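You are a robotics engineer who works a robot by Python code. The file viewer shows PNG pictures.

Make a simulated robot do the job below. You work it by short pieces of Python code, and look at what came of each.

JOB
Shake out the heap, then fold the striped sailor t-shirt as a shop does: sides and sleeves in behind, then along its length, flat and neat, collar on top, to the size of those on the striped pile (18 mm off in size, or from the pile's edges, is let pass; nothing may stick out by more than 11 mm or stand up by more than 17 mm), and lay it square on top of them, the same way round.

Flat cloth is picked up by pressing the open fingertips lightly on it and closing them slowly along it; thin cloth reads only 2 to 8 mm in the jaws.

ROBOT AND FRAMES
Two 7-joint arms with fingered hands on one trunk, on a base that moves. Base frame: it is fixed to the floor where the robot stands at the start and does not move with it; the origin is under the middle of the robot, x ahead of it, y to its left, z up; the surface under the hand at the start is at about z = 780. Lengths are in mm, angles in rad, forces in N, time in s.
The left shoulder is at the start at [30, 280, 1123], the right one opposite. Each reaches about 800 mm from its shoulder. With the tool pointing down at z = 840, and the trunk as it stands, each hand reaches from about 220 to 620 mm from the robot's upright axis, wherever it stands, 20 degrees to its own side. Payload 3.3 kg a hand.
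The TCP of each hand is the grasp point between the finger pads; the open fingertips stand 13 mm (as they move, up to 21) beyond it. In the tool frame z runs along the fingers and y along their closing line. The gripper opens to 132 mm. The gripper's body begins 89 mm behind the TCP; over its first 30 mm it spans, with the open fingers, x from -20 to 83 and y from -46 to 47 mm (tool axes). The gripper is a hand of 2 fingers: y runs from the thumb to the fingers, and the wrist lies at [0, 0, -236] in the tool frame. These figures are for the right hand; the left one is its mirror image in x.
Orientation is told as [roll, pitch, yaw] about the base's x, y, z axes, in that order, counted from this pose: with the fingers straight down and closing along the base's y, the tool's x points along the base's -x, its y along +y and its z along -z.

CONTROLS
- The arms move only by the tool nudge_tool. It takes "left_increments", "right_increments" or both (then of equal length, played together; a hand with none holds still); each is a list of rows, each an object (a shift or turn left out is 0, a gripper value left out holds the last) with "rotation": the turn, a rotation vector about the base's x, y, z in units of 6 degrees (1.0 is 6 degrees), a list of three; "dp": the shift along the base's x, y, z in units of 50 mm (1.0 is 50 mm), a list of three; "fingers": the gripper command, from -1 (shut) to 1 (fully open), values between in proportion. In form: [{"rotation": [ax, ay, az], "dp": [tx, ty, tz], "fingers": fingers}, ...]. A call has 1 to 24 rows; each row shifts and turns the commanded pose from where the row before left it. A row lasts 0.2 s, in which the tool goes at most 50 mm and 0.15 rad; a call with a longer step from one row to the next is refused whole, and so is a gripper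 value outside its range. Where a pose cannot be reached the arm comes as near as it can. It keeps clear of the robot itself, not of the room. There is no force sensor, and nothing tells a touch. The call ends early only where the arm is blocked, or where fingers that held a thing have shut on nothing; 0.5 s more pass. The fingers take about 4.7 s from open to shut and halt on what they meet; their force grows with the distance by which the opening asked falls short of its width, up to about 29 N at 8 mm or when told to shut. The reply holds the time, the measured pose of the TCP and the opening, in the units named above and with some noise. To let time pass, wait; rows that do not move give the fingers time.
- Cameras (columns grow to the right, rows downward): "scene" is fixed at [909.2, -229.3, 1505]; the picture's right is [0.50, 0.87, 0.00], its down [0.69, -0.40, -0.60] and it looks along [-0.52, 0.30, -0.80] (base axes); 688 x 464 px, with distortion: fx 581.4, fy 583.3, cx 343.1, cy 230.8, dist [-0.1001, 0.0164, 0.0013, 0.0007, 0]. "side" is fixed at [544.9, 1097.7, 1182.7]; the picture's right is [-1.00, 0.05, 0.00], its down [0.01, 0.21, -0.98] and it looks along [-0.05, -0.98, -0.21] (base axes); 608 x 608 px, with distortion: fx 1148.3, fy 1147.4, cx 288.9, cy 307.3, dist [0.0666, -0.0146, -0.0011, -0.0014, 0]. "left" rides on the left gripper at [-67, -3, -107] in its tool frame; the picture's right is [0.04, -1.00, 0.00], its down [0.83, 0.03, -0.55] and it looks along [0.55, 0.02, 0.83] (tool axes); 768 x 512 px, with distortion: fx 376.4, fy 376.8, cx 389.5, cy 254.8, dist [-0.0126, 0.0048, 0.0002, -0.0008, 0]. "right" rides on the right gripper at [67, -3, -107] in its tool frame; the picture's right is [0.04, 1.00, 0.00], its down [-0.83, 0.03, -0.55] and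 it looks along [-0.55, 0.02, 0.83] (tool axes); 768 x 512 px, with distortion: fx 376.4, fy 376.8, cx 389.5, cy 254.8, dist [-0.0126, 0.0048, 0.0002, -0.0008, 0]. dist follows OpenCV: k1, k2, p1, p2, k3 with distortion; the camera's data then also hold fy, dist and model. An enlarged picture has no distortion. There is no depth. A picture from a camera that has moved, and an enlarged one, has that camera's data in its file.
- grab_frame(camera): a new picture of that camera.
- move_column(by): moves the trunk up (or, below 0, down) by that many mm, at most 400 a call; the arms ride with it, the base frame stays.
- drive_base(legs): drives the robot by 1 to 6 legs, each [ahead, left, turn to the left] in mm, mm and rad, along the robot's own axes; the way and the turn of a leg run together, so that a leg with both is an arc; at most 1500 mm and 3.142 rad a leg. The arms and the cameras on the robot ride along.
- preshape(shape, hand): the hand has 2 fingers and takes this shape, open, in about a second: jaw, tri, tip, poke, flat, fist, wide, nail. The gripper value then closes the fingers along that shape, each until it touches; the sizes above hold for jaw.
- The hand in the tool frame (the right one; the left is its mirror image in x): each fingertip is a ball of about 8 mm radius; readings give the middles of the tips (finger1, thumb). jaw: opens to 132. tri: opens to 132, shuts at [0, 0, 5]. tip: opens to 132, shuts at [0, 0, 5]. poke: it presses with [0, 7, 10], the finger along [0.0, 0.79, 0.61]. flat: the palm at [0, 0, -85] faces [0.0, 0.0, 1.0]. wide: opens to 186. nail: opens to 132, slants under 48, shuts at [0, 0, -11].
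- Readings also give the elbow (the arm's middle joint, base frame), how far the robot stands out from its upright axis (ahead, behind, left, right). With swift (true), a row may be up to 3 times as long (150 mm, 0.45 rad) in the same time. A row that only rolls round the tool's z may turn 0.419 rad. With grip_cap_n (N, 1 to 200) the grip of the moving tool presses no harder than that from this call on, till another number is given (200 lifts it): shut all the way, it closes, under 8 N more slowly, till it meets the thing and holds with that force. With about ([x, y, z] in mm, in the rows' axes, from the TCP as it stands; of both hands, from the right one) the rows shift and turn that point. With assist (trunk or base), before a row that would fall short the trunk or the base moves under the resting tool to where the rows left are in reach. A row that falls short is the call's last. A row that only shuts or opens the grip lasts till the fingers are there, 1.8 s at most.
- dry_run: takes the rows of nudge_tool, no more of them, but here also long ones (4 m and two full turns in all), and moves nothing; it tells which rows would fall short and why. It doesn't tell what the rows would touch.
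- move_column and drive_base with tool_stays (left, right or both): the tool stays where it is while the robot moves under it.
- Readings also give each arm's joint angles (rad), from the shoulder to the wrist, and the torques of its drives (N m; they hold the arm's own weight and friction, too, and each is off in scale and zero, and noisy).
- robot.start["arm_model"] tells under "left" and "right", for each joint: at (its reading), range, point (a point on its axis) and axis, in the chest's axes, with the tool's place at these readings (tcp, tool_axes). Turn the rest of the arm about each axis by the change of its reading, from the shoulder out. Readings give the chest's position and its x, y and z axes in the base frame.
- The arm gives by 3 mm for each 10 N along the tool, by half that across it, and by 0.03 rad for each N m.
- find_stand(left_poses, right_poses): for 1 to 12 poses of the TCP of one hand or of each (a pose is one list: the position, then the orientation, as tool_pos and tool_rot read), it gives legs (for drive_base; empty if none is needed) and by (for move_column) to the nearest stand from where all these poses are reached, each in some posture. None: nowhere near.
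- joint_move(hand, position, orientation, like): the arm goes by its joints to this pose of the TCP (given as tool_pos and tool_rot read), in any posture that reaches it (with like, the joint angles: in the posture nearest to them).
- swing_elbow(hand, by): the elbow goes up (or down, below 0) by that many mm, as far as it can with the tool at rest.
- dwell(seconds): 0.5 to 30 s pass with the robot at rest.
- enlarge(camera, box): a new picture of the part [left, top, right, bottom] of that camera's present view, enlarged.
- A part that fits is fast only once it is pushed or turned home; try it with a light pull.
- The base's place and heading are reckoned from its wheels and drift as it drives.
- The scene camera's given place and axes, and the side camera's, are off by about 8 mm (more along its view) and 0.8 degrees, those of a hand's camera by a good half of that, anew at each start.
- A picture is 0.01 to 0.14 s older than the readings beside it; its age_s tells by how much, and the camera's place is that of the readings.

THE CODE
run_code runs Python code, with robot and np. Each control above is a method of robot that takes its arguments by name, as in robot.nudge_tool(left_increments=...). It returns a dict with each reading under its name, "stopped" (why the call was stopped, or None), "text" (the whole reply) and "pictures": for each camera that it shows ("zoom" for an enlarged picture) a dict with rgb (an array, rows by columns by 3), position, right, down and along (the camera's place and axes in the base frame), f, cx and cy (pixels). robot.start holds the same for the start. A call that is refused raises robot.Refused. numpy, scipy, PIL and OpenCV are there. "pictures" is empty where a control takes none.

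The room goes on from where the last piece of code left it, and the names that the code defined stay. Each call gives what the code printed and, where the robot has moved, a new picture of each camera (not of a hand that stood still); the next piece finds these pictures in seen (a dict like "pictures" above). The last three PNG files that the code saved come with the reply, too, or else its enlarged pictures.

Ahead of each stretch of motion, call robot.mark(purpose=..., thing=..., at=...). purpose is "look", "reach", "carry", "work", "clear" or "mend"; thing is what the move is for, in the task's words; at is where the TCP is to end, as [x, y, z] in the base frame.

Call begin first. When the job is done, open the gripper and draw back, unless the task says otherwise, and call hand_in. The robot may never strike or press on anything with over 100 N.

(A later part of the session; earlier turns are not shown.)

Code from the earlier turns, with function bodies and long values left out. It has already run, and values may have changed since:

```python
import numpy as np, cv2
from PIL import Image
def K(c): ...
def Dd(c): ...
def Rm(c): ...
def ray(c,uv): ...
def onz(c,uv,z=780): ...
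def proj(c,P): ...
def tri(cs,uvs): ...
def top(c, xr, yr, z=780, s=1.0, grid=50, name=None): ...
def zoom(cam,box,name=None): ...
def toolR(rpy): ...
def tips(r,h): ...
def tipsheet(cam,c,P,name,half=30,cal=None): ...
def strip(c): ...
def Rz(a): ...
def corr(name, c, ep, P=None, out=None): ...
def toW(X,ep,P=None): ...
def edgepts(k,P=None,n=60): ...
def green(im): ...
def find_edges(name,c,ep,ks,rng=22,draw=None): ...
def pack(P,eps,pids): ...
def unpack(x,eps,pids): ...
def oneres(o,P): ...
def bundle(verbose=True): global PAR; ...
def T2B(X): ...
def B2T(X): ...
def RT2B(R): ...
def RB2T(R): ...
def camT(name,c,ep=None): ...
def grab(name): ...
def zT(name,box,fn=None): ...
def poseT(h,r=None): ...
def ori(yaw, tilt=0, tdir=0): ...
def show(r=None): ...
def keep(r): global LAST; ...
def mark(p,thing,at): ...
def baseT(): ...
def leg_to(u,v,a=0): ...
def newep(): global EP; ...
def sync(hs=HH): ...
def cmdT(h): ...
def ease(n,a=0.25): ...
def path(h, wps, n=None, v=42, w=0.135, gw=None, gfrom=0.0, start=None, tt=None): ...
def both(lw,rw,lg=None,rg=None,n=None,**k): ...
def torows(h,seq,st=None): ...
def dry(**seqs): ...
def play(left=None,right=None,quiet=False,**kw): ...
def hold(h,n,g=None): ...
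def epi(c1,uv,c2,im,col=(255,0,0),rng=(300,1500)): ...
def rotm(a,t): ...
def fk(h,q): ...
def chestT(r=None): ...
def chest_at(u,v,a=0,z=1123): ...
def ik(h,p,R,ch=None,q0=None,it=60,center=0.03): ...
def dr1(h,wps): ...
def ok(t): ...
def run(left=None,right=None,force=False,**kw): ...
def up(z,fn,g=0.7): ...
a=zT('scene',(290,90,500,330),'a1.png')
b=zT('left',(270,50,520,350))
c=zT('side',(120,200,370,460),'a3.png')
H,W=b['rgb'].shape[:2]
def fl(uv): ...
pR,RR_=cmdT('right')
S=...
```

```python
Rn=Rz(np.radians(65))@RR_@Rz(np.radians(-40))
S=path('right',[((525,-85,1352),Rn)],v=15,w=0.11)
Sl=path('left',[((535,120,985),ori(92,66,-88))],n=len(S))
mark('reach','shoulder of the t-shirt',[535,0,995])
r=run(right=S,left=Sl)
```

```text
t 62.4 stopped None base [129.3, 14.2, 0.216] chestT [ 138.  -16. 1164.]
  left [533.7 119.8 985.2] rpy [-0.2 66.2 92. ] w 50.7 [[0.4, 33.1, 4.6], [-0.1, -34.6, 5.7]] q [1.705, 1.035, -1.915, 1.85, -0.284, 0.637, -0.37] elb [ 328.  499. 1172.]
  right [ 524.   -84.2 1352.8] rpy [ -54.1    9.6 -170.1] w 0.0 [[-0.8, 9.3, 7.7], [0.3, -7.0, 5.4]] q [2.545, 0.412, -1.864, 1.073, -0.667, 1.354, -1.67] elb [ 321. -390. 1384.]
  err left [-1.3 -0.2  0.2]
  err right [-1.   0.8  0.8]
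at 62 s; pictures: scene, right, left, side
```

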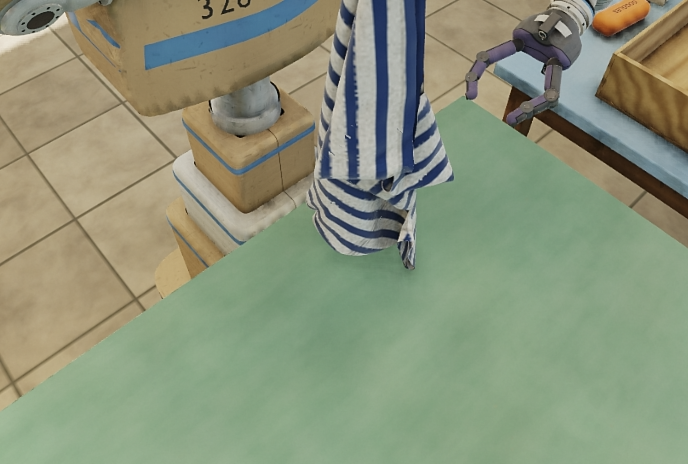

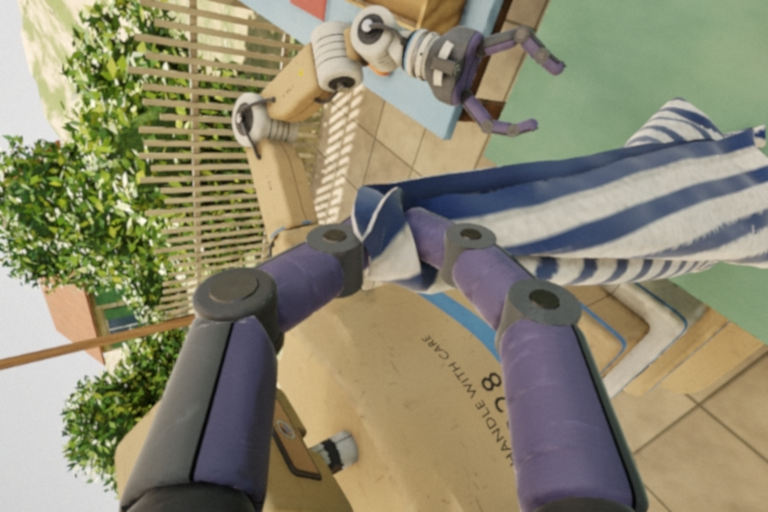

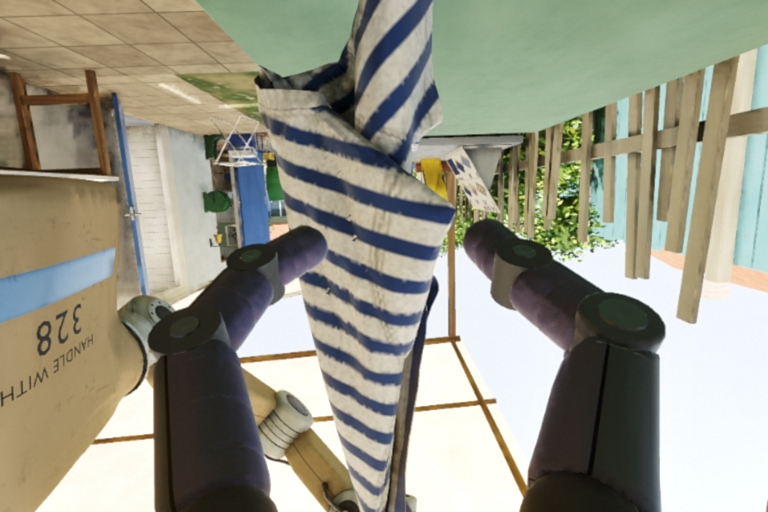

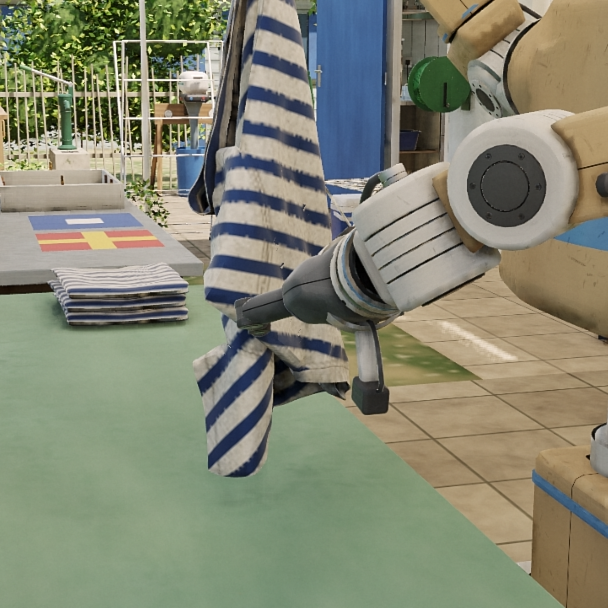

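```python
import time; time.sleep(3)
a=zT('scene',(360,80,520,220),'a1.png'); b=zT('left',(330,110,530,330),'a2.png'); c=zT('side',(150,160,320,380),'a3.png')
```

```text
at 67 s; pictures: a1.png, a2.png, a3.png
```

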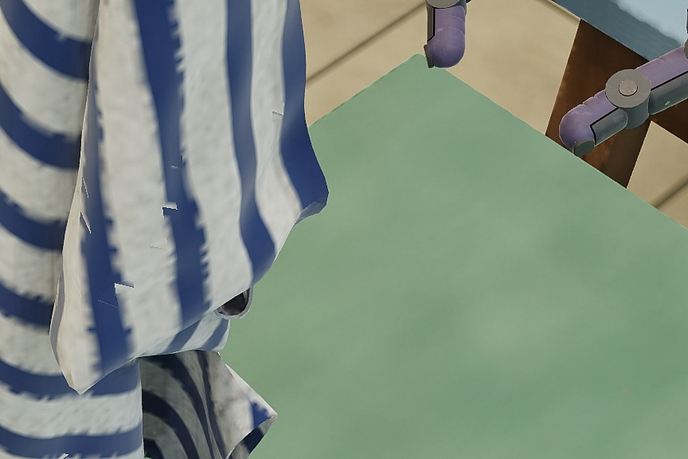

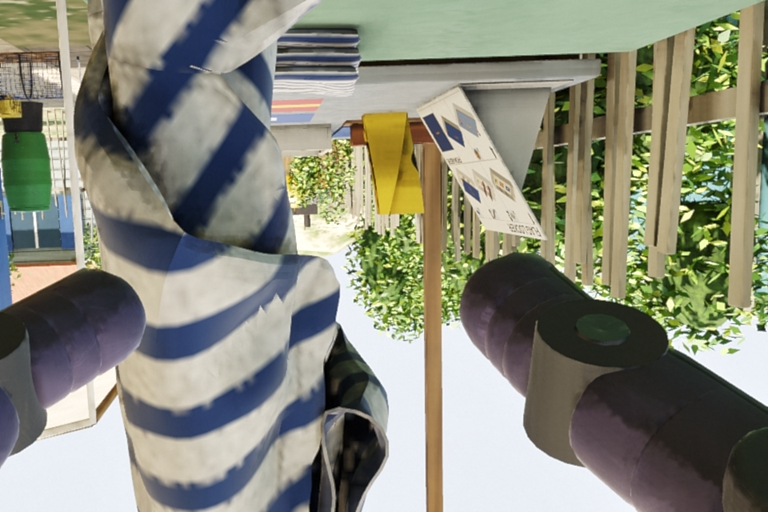

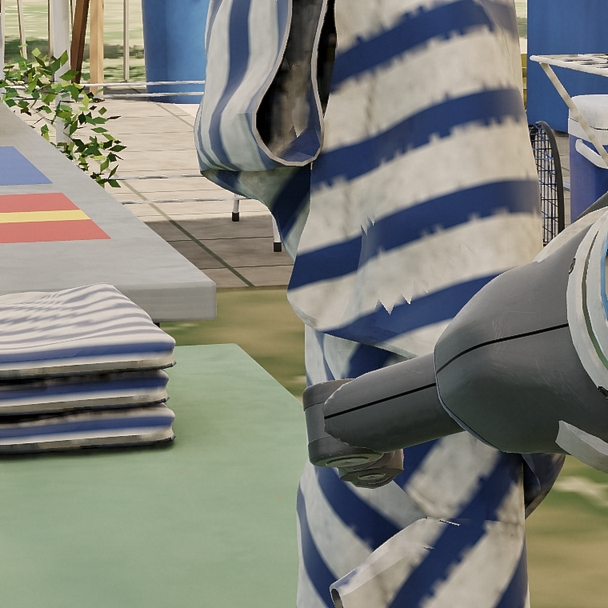

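```python
ims=[]
for i in range(4):
    g=grab('left'); s=grab('side'); ims.append(np.vstack([g['rgb'][:400,230:530],s['rgb'][100:500,120:420]])); time.sleep(0.9)
Image.fromarray(np.hstack(ims)).save('a1.png')
```

```text
at 69 s; pictures: a1.png
```

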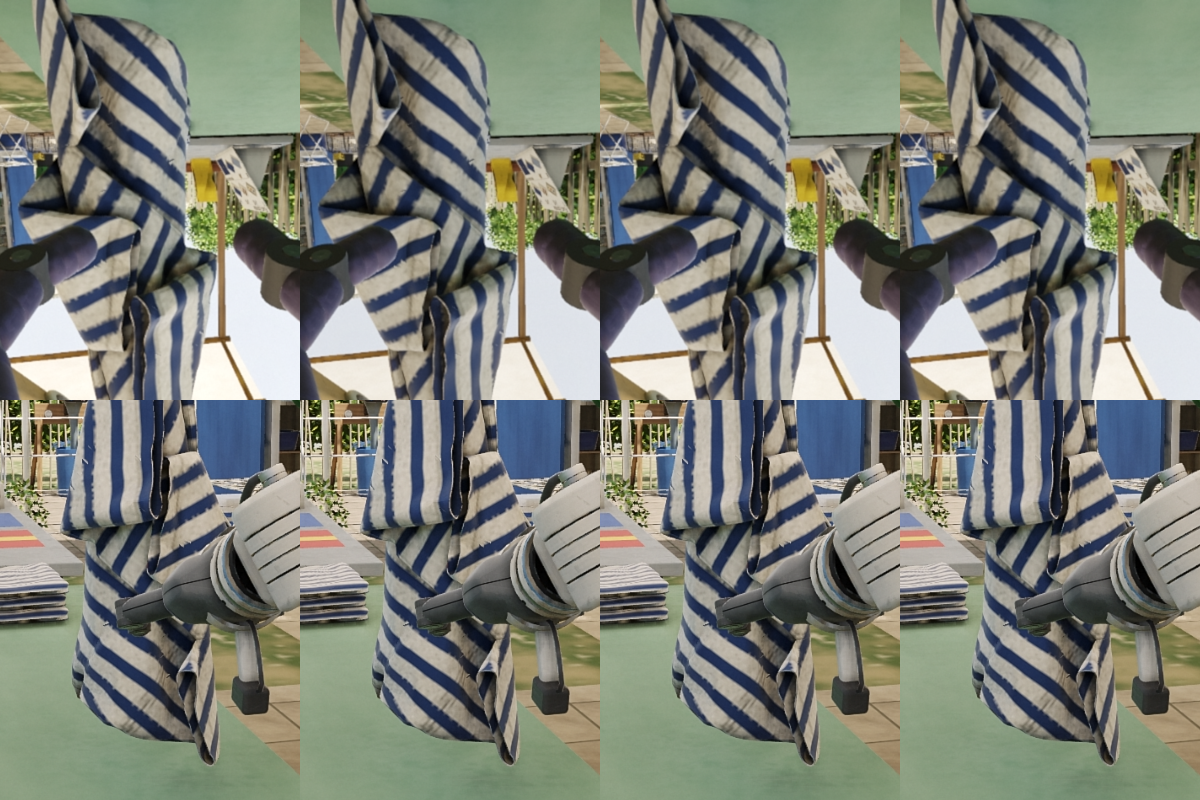

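```python
r=keep(robot.dwell(seconds=2)); show()
a=zT('scene',(300,70,520,290),'a1.png'); b=zT('left',(230,150,470,400),'a2.png'); c=zT('side',(170,110,370,340),'a3.png')
```

```text
t 71.3 stopped None base [129.3, 14.2, 0.216] chestT [ 138.  -16. 1164.]
  left [533.6 119.8 985.2] rpy [-0.2 66.2 92. ] w 50.7 [[0.4, 33.1, 4.6], [-0.1, -34.6, 5.7]] q [1.705, 1.035, -1.915, 1.85, -0.284, 0.637, -0.37] elb [ 328.  499. 1172.]
  right [ 523.9  -84.2 1352.9] rpy [ -54.1    9.6 -170.1] w 0.0 [[-0.8, 9.3, 7.7], [0.3, -7.0, 5.4]] q [2.545, 0.412, -1.864, 1.073, -0.667, 1.354, -1.67] elb [ 321. -390. 1384.]
at 72 s; pictures: scene, side, a1.png, a2.png, a3.png
```

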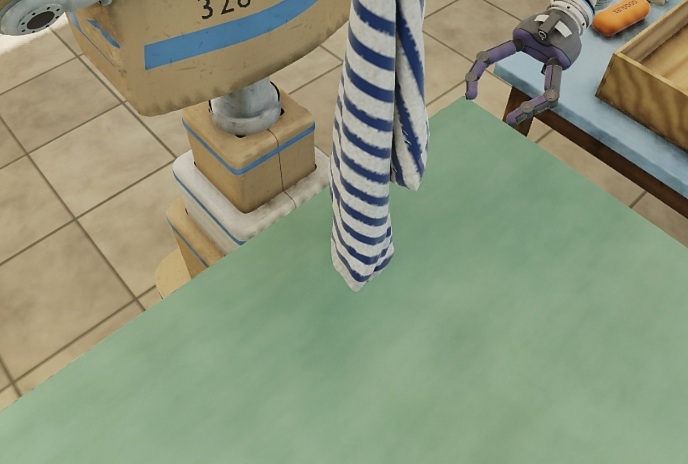

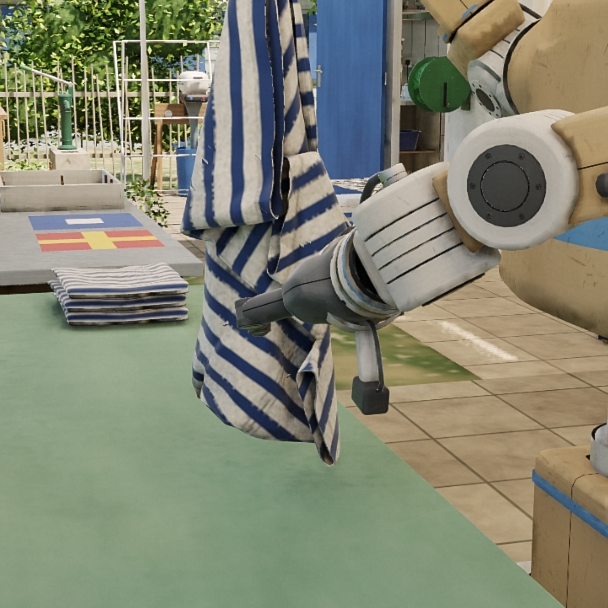

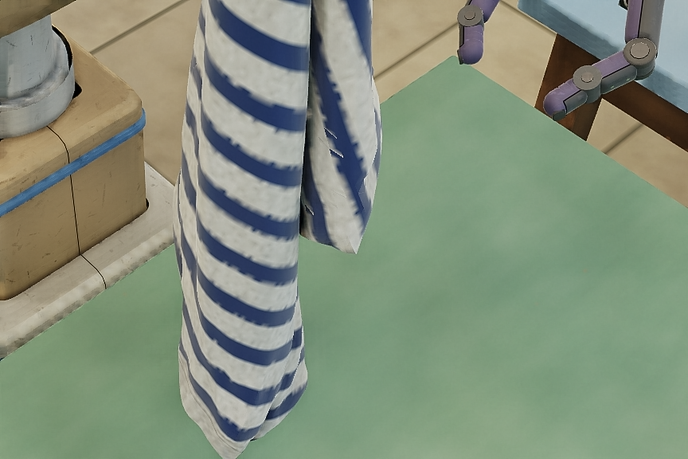

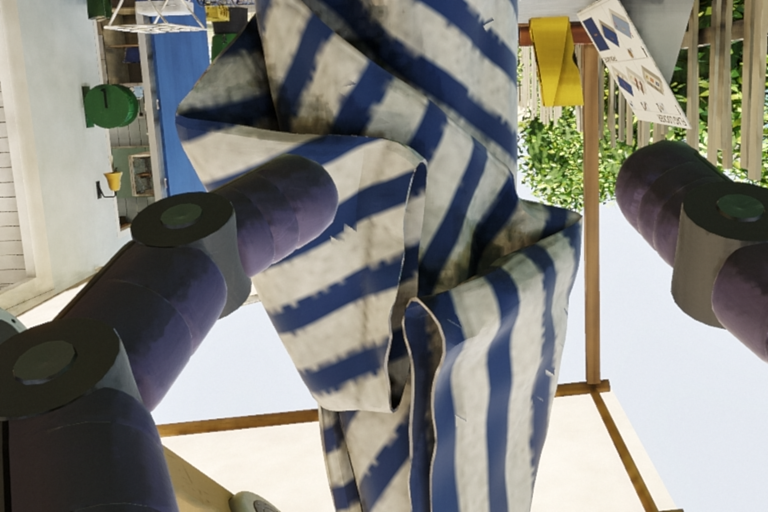

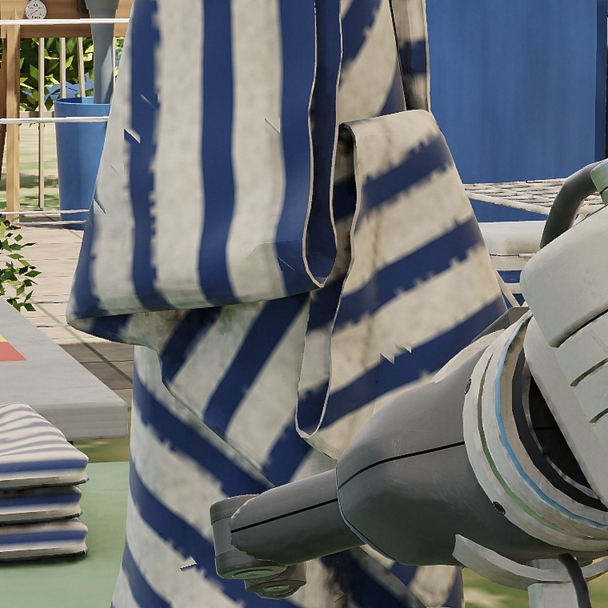

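```python
def pr(n,t): print(n,t[0].round(1),np.round(t[1],1))
pr('tip',tri([b,c],[(420,160),(304,437)]))
pr('under corner',tri([b,c],[(393,410),(345,124)]))
pr('armpit',tri([b,c],[(318,407),(430,111)]))
pr('T4 end',tri([b,c],[(402,272),(339,305)]))
pr('T4 bend',tri([b,c],[(275,322),(481,235)]))
pr('hem corner 2',tri([b,c],[(415,298),(320,288)]))
pr('lobe',tri([a,b,c],[(358,253),(582,215),(68,322)]))
d=ray(b,(178,118))[0]; print([ (b['position']+d*(v-b['position'][1])/d[1]).round(0) for v in (-60,-90,-120)])
```

```text
tip [518.5 -40.2 991.1] [1.5 1.5]
under corner [ 502.1  -49.5 1095. ] [1.2 1.2]
armpit [ 469.   -61.4 1097.7] [0.9 0.9]
T4 end [ 508.2  -39.1 1035. ] [0.3 0.3]
T4 bend [ 455.3  -49.2 1056. ] [0.4 0.4]
hem corner 2 [ 514.8  -32.4 1042.7] [1.7 1.7]
lobe [ 589.2  -91.6 1024.6] [1.1 2.4 1.5]
[array([421., -60., 974.]), array([411., -90., 975.]), array([ 400., -120.,  976.])]
at 72 s; pictures: none, as the robot has not moved
```

```python
pR,RR_=cmdT('right')
S=path('right',[((535,-95,1352),Rz(np.radians(-80))@RR_)],v=15,w=0.10)
r=run(right=S)
if r: r=keep(robot.dwell(seconds=4))
a=zT('scene',(340,70,560,290),'a1.png'); b=zT('left',(250,120,520,350),'a2.png'); c=zT('side',(170,150,370,380),'a3.png')
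```

```text
t 76.2 stopped None base [129.3, 14.2, 0.216] chestT [ 137.  -16. 1164.]
  left [533.6 119.7 985.2] rpy [-0.2 66.2 92. ] w 50.7 [[0.4, 33.1, 4.6], [-0.1, -34.6, 5.7]] q [1.703, 1.033, -1.915, 1.847, -0.284, 0.639, -0.37] elb [ 329.  498. 1172.]
  right [ 534.   -94.  1351.9] rpy [-54.    9.9 109.9] w 0.0 [[-0.8, 9.3, 7.7], [0.3, -7.0, 5.4]] q [2.934, 0.208, -1.726, 1.564, -1.302, 0.414, -0.501] elb [ 225. -330. 1446.]
  err right [-1.   1.  -0.1]
at 81 s; pictures: scene, right, side, a1.png, a2.png, a3.png
```

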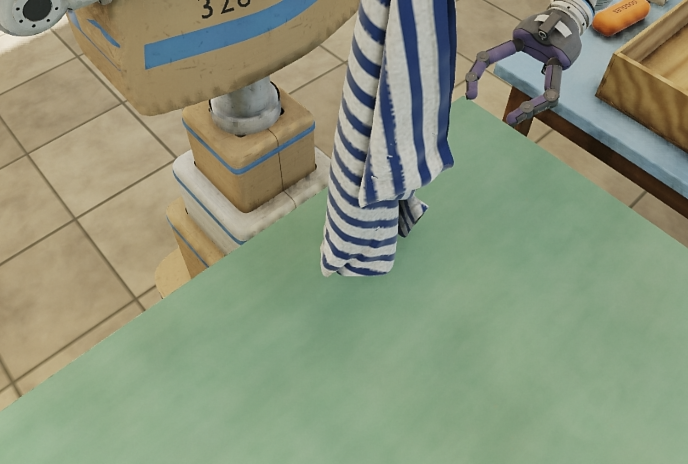

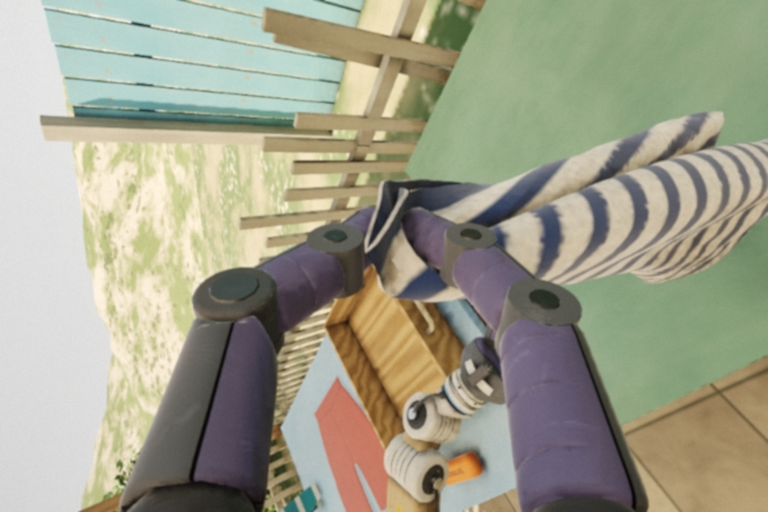

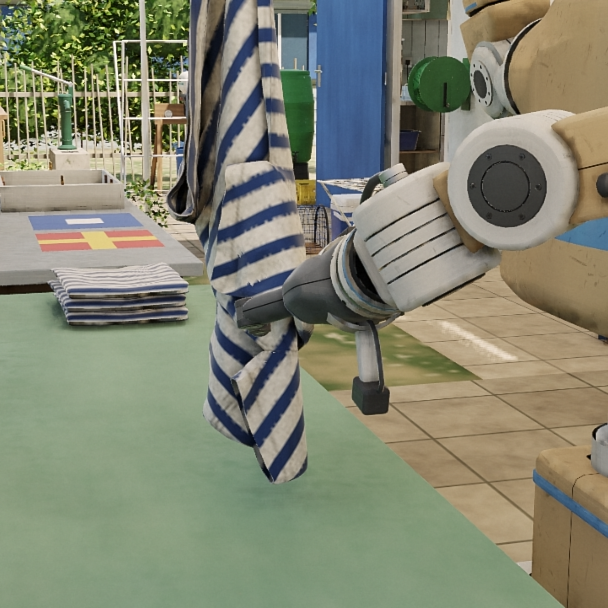

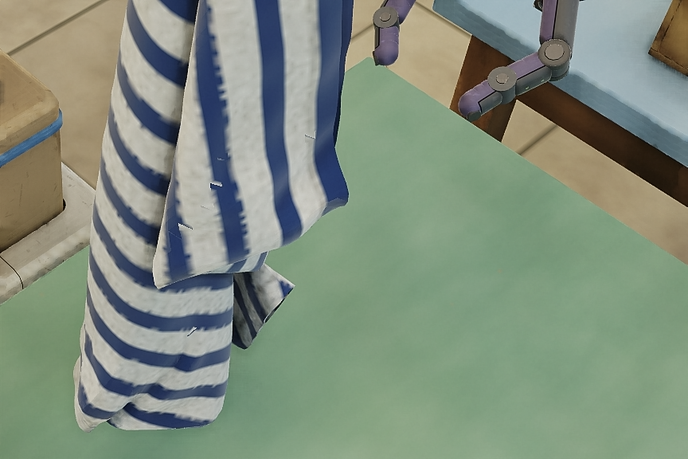

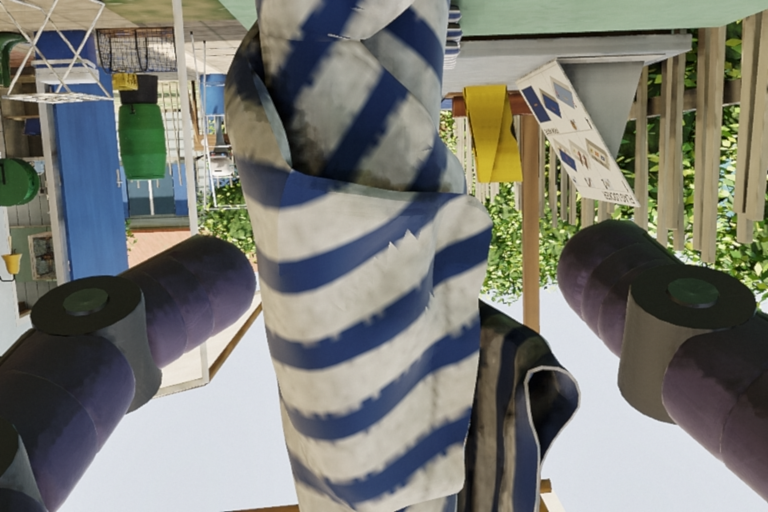

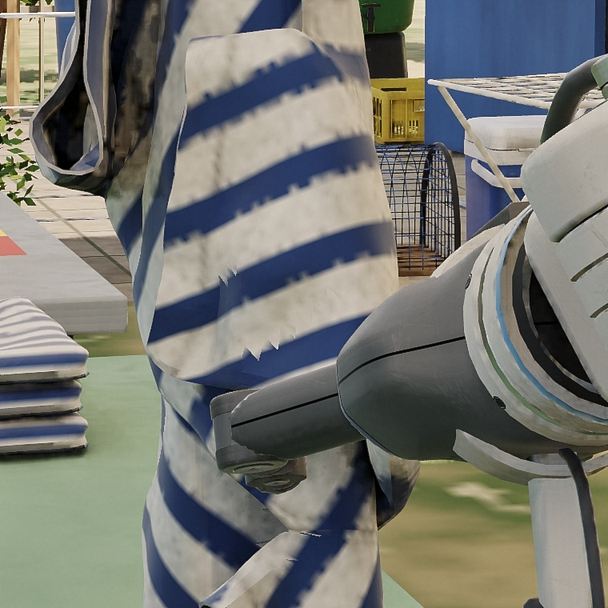

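```python
b0=b
r=keep(robot.dwell(seconds=1.5))
a=zT('scene',(340,70,560,290)); b=zT('left',(250,120,520,350),'a2.png'); c=zT('side',(170,150,370,380),'a3.png')
im=c['rgb'].copy()
```

```text
at 85 s; pictures: scene, side, a2.png, a3.png
```

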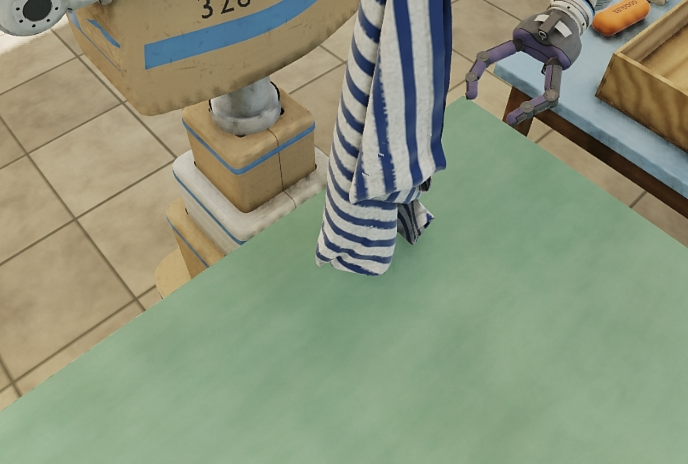

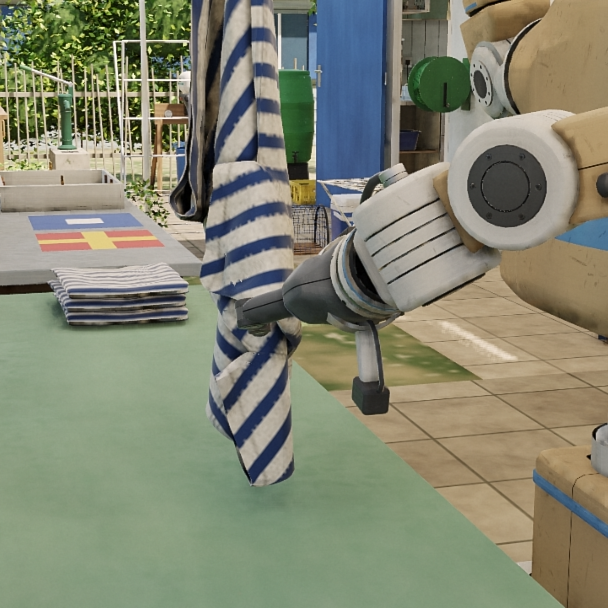

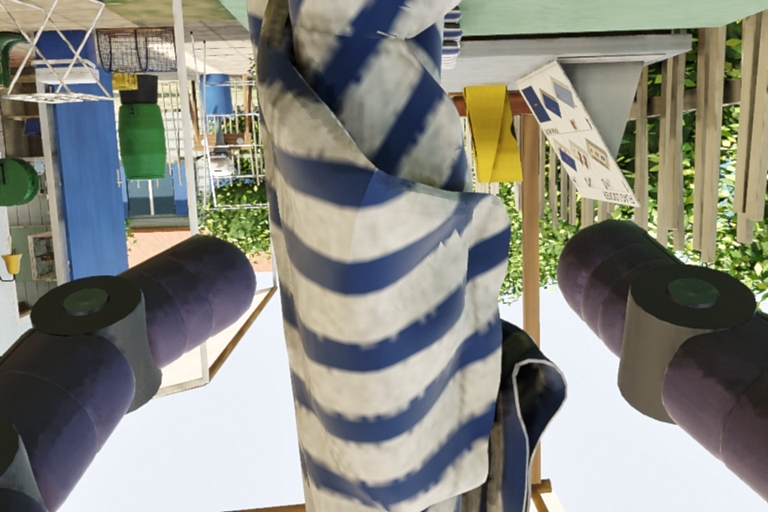

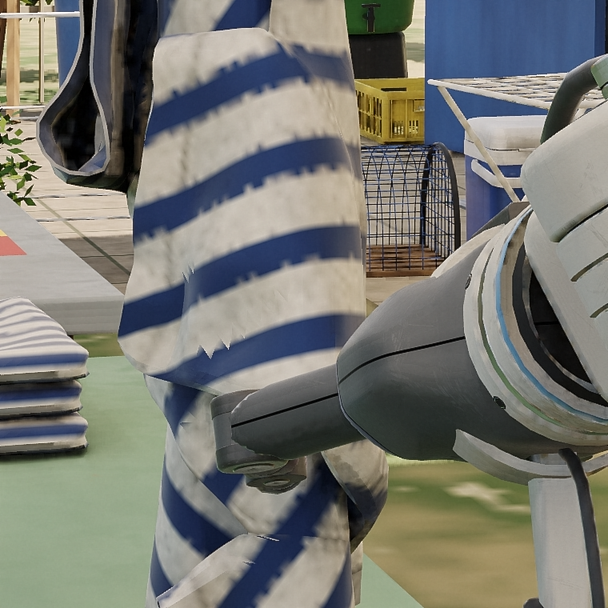

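```python
pr('tip',tri([b,c],[(503,200),(121,345)]))
pr('notch',tri([b,c],[(461,232),(207,352)]))
pr('T4 end',tri([b,c],[(500,325),(134,215)]))
pr('armpit',tri([b,c],[(420,508),(265,29)]))
d=ray(b,(377,170))[0]; print([ (b['position']+d*(v-b['position'][1])/d[1]).round(0) for v in (30,10,-10)])
time.sleep(1)
b2=zT('left',(250,120,520,350)); c2=zT('side',(170,150,370,380))
im=c2['rgb'].copy()
for uv,col in [((377,170),(255,0,0)),((350,262),(0,255,0)),((350,295),(255,255,0))]: epi(b,uv,c2,im,col,(120,320))
Image.fromarray(b2['rgb']).save('a1.png');Image.fromarray(im).save('a2.png')
```

```text
tip [576.8 -71.8 982. ] [0.4 0.4]
notch [556.5 -24.3 988.5] [0.7 0.7]
T4 end [ 573.6  -62.1 1028.6] [0.2 0.2]
armpit [ 537.2  -36.2 1091.4] [3.3 3.3]
[array([529.,  30., 967.]), array([529.,  10., 967.]), array([529., -10., 968.])]
at 86 s; pictures: a1.png, a2.png
```

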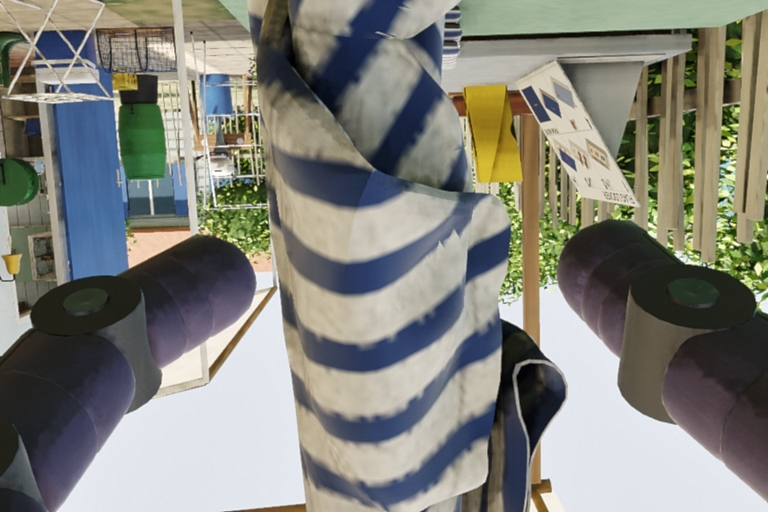

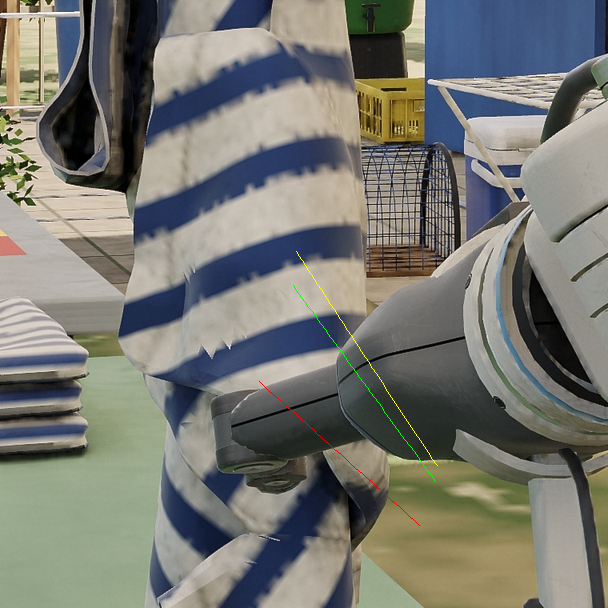

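```python
pr('T3 upper',tri([b2,c2],[(350,295),(337,315)])); pr('T3 lower',tri([b2,c2],[(350,262),(339,348)]))
im=c2['rgb'].copy()
for uv,col in [((362,338),(255,0,0)),((362,371),(0,255,0)),((290,222),(255,255,0)),((430,186),(0,255,255))]: epi(b2,uv,c2,im,col,(150,380))
Image.fromarray(im).save('a2.png')
for v in (0,10):
    d=ray(b2,[(377,170),(340,128),(300,75),(430,186),(460,192)]); print((b2['position']+d*((v-b2['position'][1])/d[:,1])[:,None]).round(0))
print(b2['position'])
```

```text
T3 upper [ 520.     3.8 1003.8] [0.1 0.1]
T3 lower [520.5   7.6 993.6] [0. 0.]
[[529.   0. 968.]
 [519.   0. 955.]
 [508.   0. 940.]
 [545.   0. 973.]
 [554.   0. 975.]]
[[529.  10. 967.]
 [519.  10. 955.]
 [509.  10. 941.]
 [544.  10. 972.]
 [553.  10. 974.]]
[529.94991383 249.62218725 963.74786418]
at 86 s; pictures: a2.png
```

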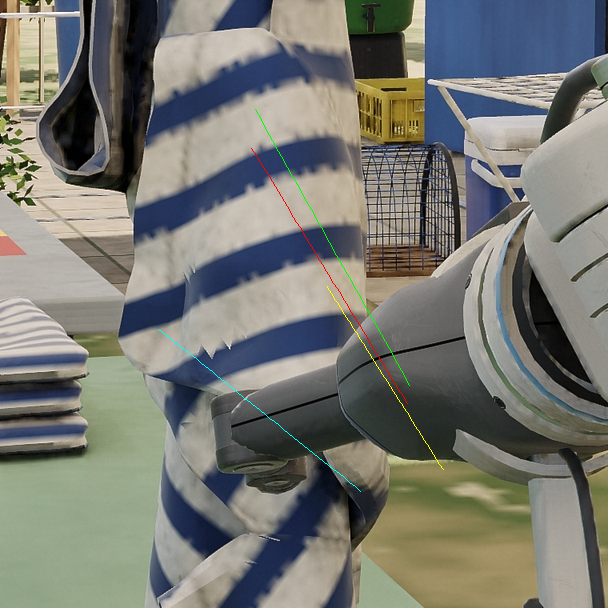

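```python
R=ori(92,66,-88)
S=path('left',[((529,-13,991),R)],v=22,gw=68)
S+=[(S[-1][0],R,None)]
r=run(left=S,quiet=True)
if r:
    g=grab('left'); Image.fromarray(g['rgb']).save('a1.png')
    r=play(left=hold('left',2,0))
```

```text
t 91.5 stopped None base [129.3, 14.2, 0.216] chestT [ 137.  -16. 1164.]
  left [527.9 -13.2 991.2] rpy [ 0.1 66.2 92.2] w 0.0 [[0.0, 9.9, 7.6], [0.1, -5.3, 6.1]] q [1.641, 0.707, -1.826, 1.888, -0.223, 0.302, -0.194] elb [ 396.  430. 1166.]
  right [ 533.7  -94.2 1352.6] rpy [-54.    9.9 109.8] w 0.0 [[-0.8, 9.3, 7.7], [0.3, -7.0, 5.4]] q [2.936, 0.204, -1.726, 1.56, -1.304, 0.415, -0.501] elb [ 224. -330. 1446.]
  err left [-1.1 -0.2  0.2]
at 92 s; pictures: scene, left, side, a1.png
```

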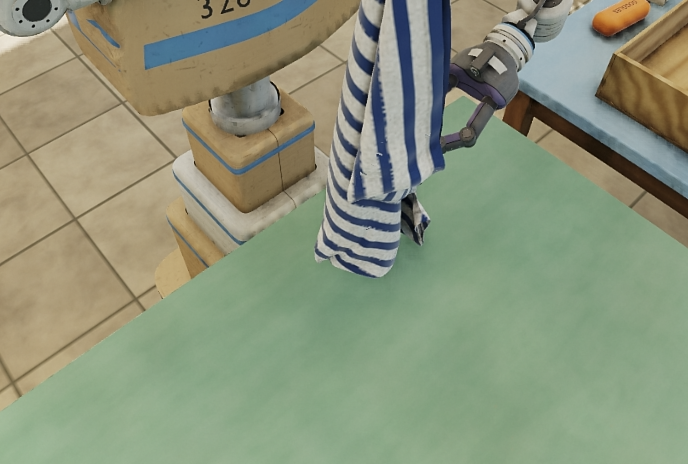

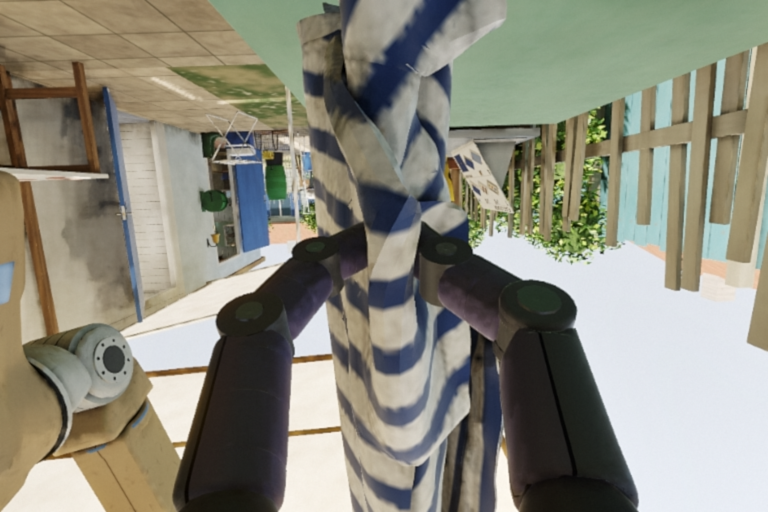

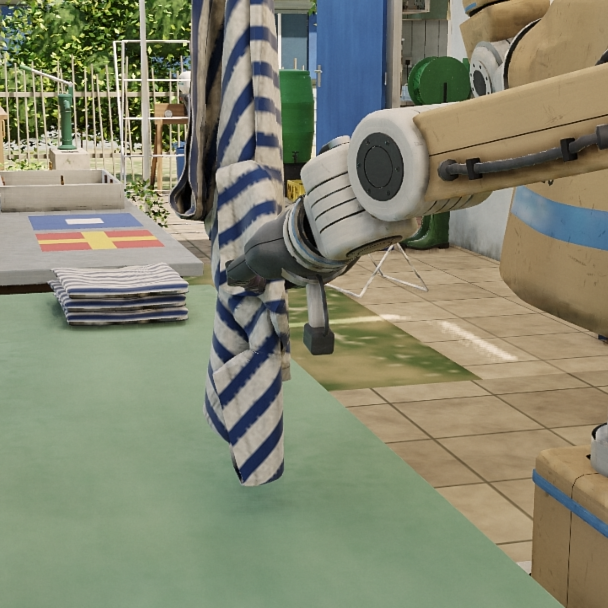

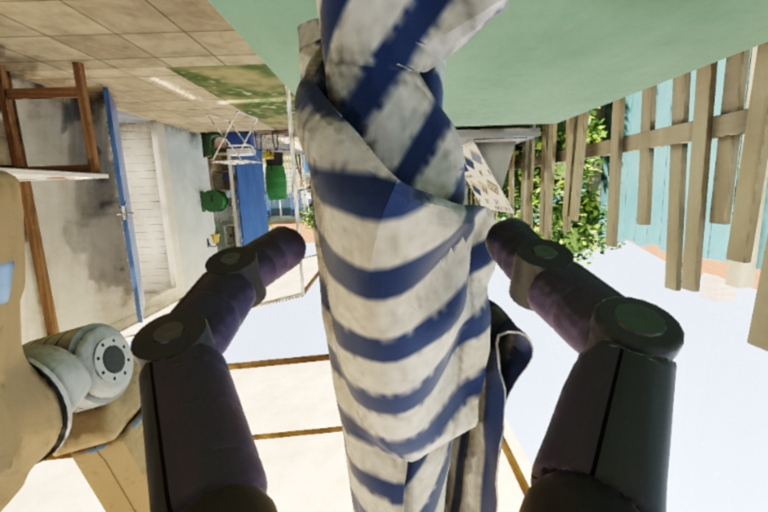

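```python
S=both([((528,110,1080),ori(91,48,-65)),((525,170,1250),ori(90,42,-15))],[((530,-175,1310),ori(96,48,13)),((525,-202,1250),ori(90,42,15))],v=28)
print([round(np.linalg.norm(a[0]-b[0])) for a,b in zip(S['left'],S['right'])])
mark('work','shake out the t-shirt',[525,170,1250])
r=run(**S)
```

```text
[369, 367, 366, 365, 365, 365, 365, 363, 363, 363, 364, 366, 369, 371, 372]
t 95.5 stopped None base [129.3, 14.2, 0.216] chestT [ 136.  -17. 1164.]
  left [ 524.1  169.1 1250.3] rpy [-40.8  10.1  86.5] w 0.0 [[0.0, 9.9, 7.6], [0.1, -5.3, 6.1]] q [2.813, 0.592, -1.731, 1.951, -1.351, 0.454, -0.084] elb [ 252.  402. 1403.]
  right [ 523.9 -202.  1250.9] rpy [-41.  -10.   93.8] w 0.0 [[-0.8, 9.3, 7.7], [-0.4, -5.6, 5.4]] q [2.813, 0.581, -1.742, 1.943, -1.326, 0.452, -0.094] elb [ 247. -435. 1405.]
  err left [-0.9 -0.9  0.3]
  err right [-1.1 -0.   0.9]
at 96 s; pictures: scene, right, left, side
```

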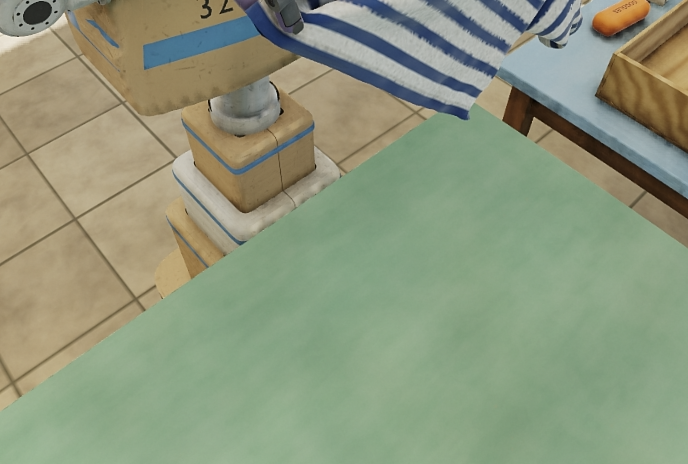

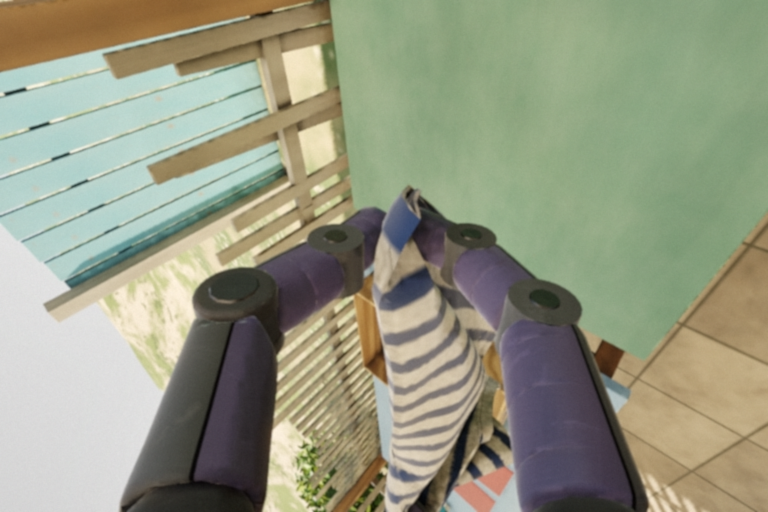

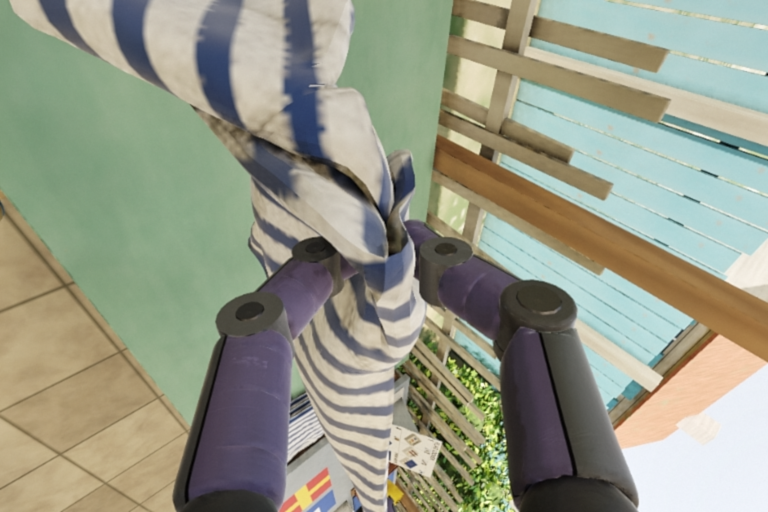

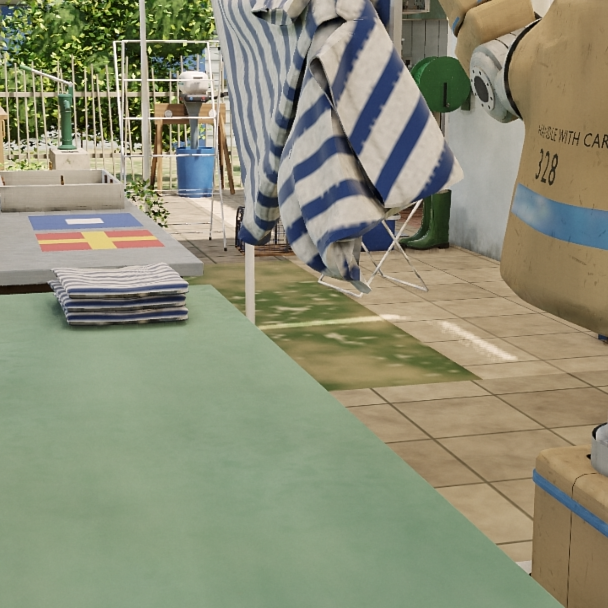

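```python
time.sleep(2)
a=zT('left',(150,50,530,400),'a1.png'); c=zT('side',(200,0,500,300),'a2.png'); d=zT('scene',(240,0,620,160),'a3.png')
```

```text
at 100 s; pictures: a1.png, a2.png, a3.png
```

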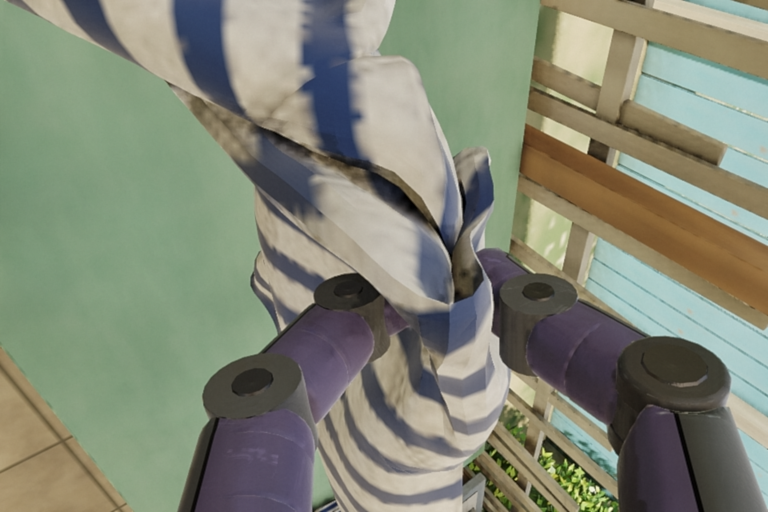

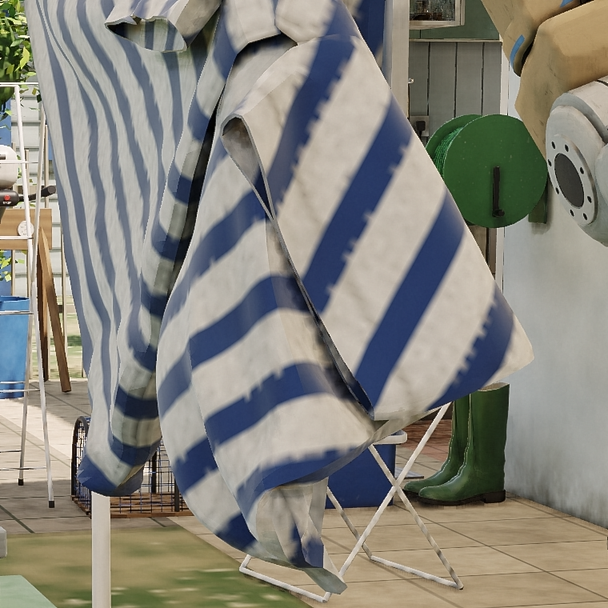

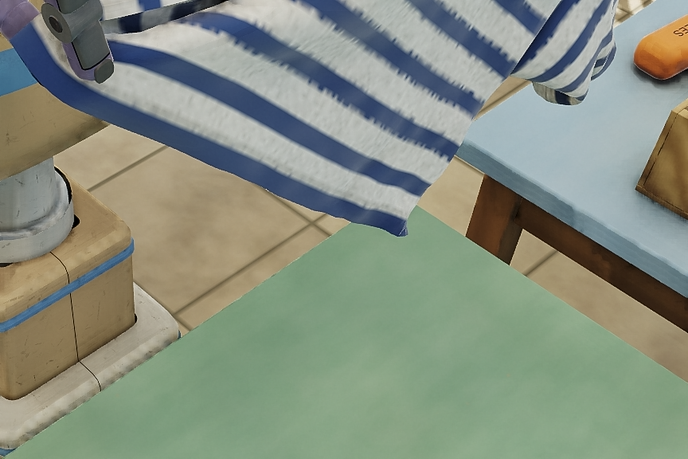

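```python
mark('mend','fold caught with the shoulder of the t-shirt',[525,160,1250])
p,R=cmdT('left')
p1=p+[0,-15,0]
S=[(p1,R,0),(p1,R,None)]
for i in range(2): S+=[(p1+[0,-5,60],R,None),(p1+[0,-5,60],R,None),(p1+[0,0,-30],R,None),(p1+[0,0,-30],R,None)]
S+=[(p1,R,None)]
r=run(left=S,swift=True,grip_cap_n=1)
```

```text
t 102.7 stopped None base [129.3, 14.2, 0.216] chestT [ 136.  -17. 1164.]
  left [ 523.9  155.1 1250.1] rpy [-41.1  10.1  86.4] w 0.0 [[0.1, 10.7, 7.2], [0.1, -7.0, 5.8]] q [2.831, 0.553, -1.754, 1.953, -1.309, 0.454, -0.04] elb [ 250.  391. 1410.]
  right [ 524.1 -201.2 1250.8] rpy [-41.   -9.9  93.8] w 0.0 [[-0.8, 9.3, 7.7], [-0.4, -5.6, 5.4]] q [2.813, 0.578, -1.742, 1.941, -1.326, 0.452, -0.093] elb [ 247. -434. 1405.]
  err left [-1.1  0.1  0.1]
at 103 s; pictures: scene, left, side
```

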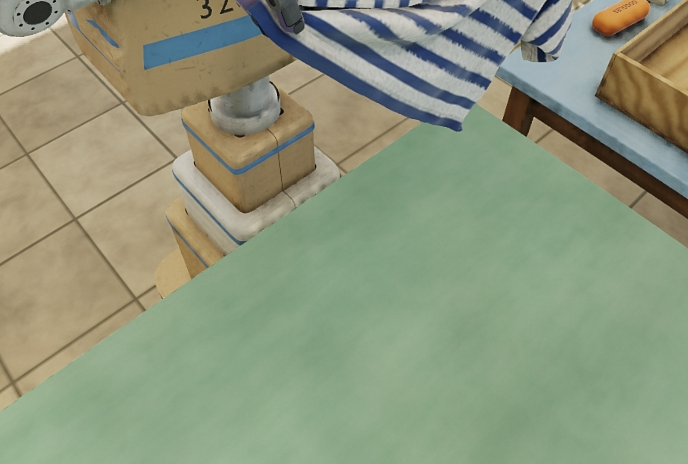

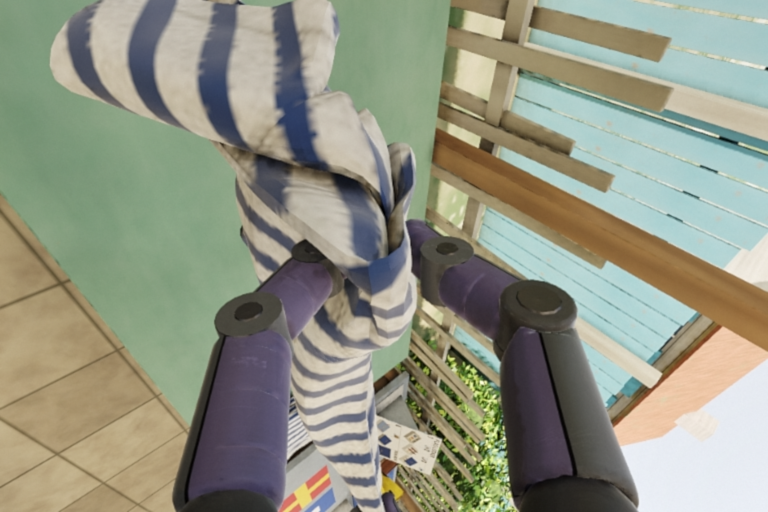

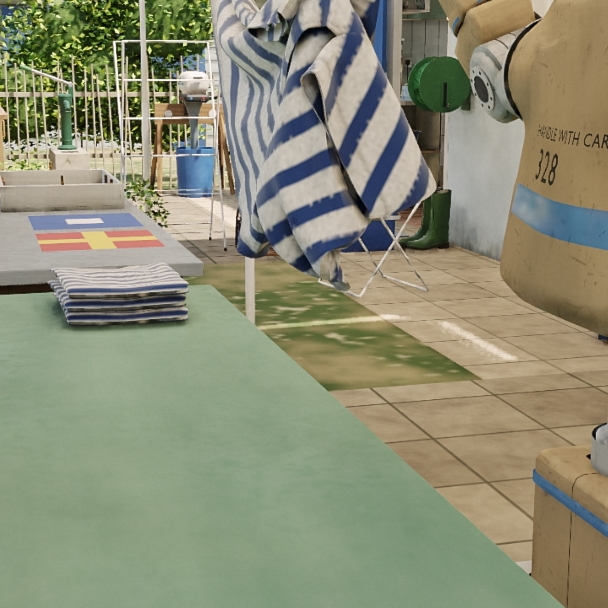

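```python
mark('mend','sleeve of the t-shirt',[490,-120,1352])
r=keep(robot.move_column(by=170)); sync(); show()
print([l for l in r['text'].split('\n') if 'reach' in l or 'travel' in l])
for Rr_ in (ori(205,0,0),ori(205,15,40)):
    S=both([((520,120,1180),ori(91,52,-60)),((510,20,1010),ori(92,66,-88))],[((500,-150,1390),ori(150,22,20)),((495,-110,1352),Rr_)],v=36)
    print([round(np.linalg.norm(a[0]-b[0])) for a,b in zip(S['left'],S['right'])], dry(**S)[:300])
```

```text
t 105.4 stopped None base [129.3, 14.2, 0.216] chestT [ 130.  -17. 1333.]
  left [ 524.7  154.6 1419.9] rpy [-41.1  10.2  86.3] w 0.0 [[0.1, 10.7, 7.2], [0.1, -7.0, 5.8]] q [2.665, 0.552, -1.583, 1.908, -1.463, 0.389, -0.089] elb [ 271.  391. 1567.]
  right [ 524.5 -201.4 1420.6] rpy [-41.  -10.   93.8] w 0.0 [[-0.8, 9.3, 7.7], [-0.4, -5.6, 5.4]] q [2.66, 0.578, -1.585, 1.899, -1.464, 0.394, -0.138] elb [ 265. -433. 1564.]
['trunk travel left (down, up): [-616.0, 145.0]']
[354, 351, 347, 343, 338, 336, 334, 334, 335, 337, 341, 344, 346, 349, 353, 357, 361, 364, 366] every row is in reach
left fingertips at the last pose, as now bent (base frame): [[484.0, 124.0, 1007.0], [501.0, 130.0, 1008.0]]
right fingertips at the last pose, as now bent (base frame): [[513.0, -4.0, 1345.0], [504.0, 8.0, 1346.0]]
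[354, 352, 348, 344, 340, 337, 336, 336, 337, 340, 343, 345, 348, 350, 354, 358, 362, 364, 366] every row is in reach
left fingertips at the last pose, as now bent (base frame): [[484.0, 124.0, 1007.0], [501.0, 130.0, 1008.0]]
right fingertips at the last pose, as now bent (base frame): [[514.0, -3.0, 1345.0], [505.0, 9.0, 1347.0]]
at 106 s; pictures: scene, right, left, side
```

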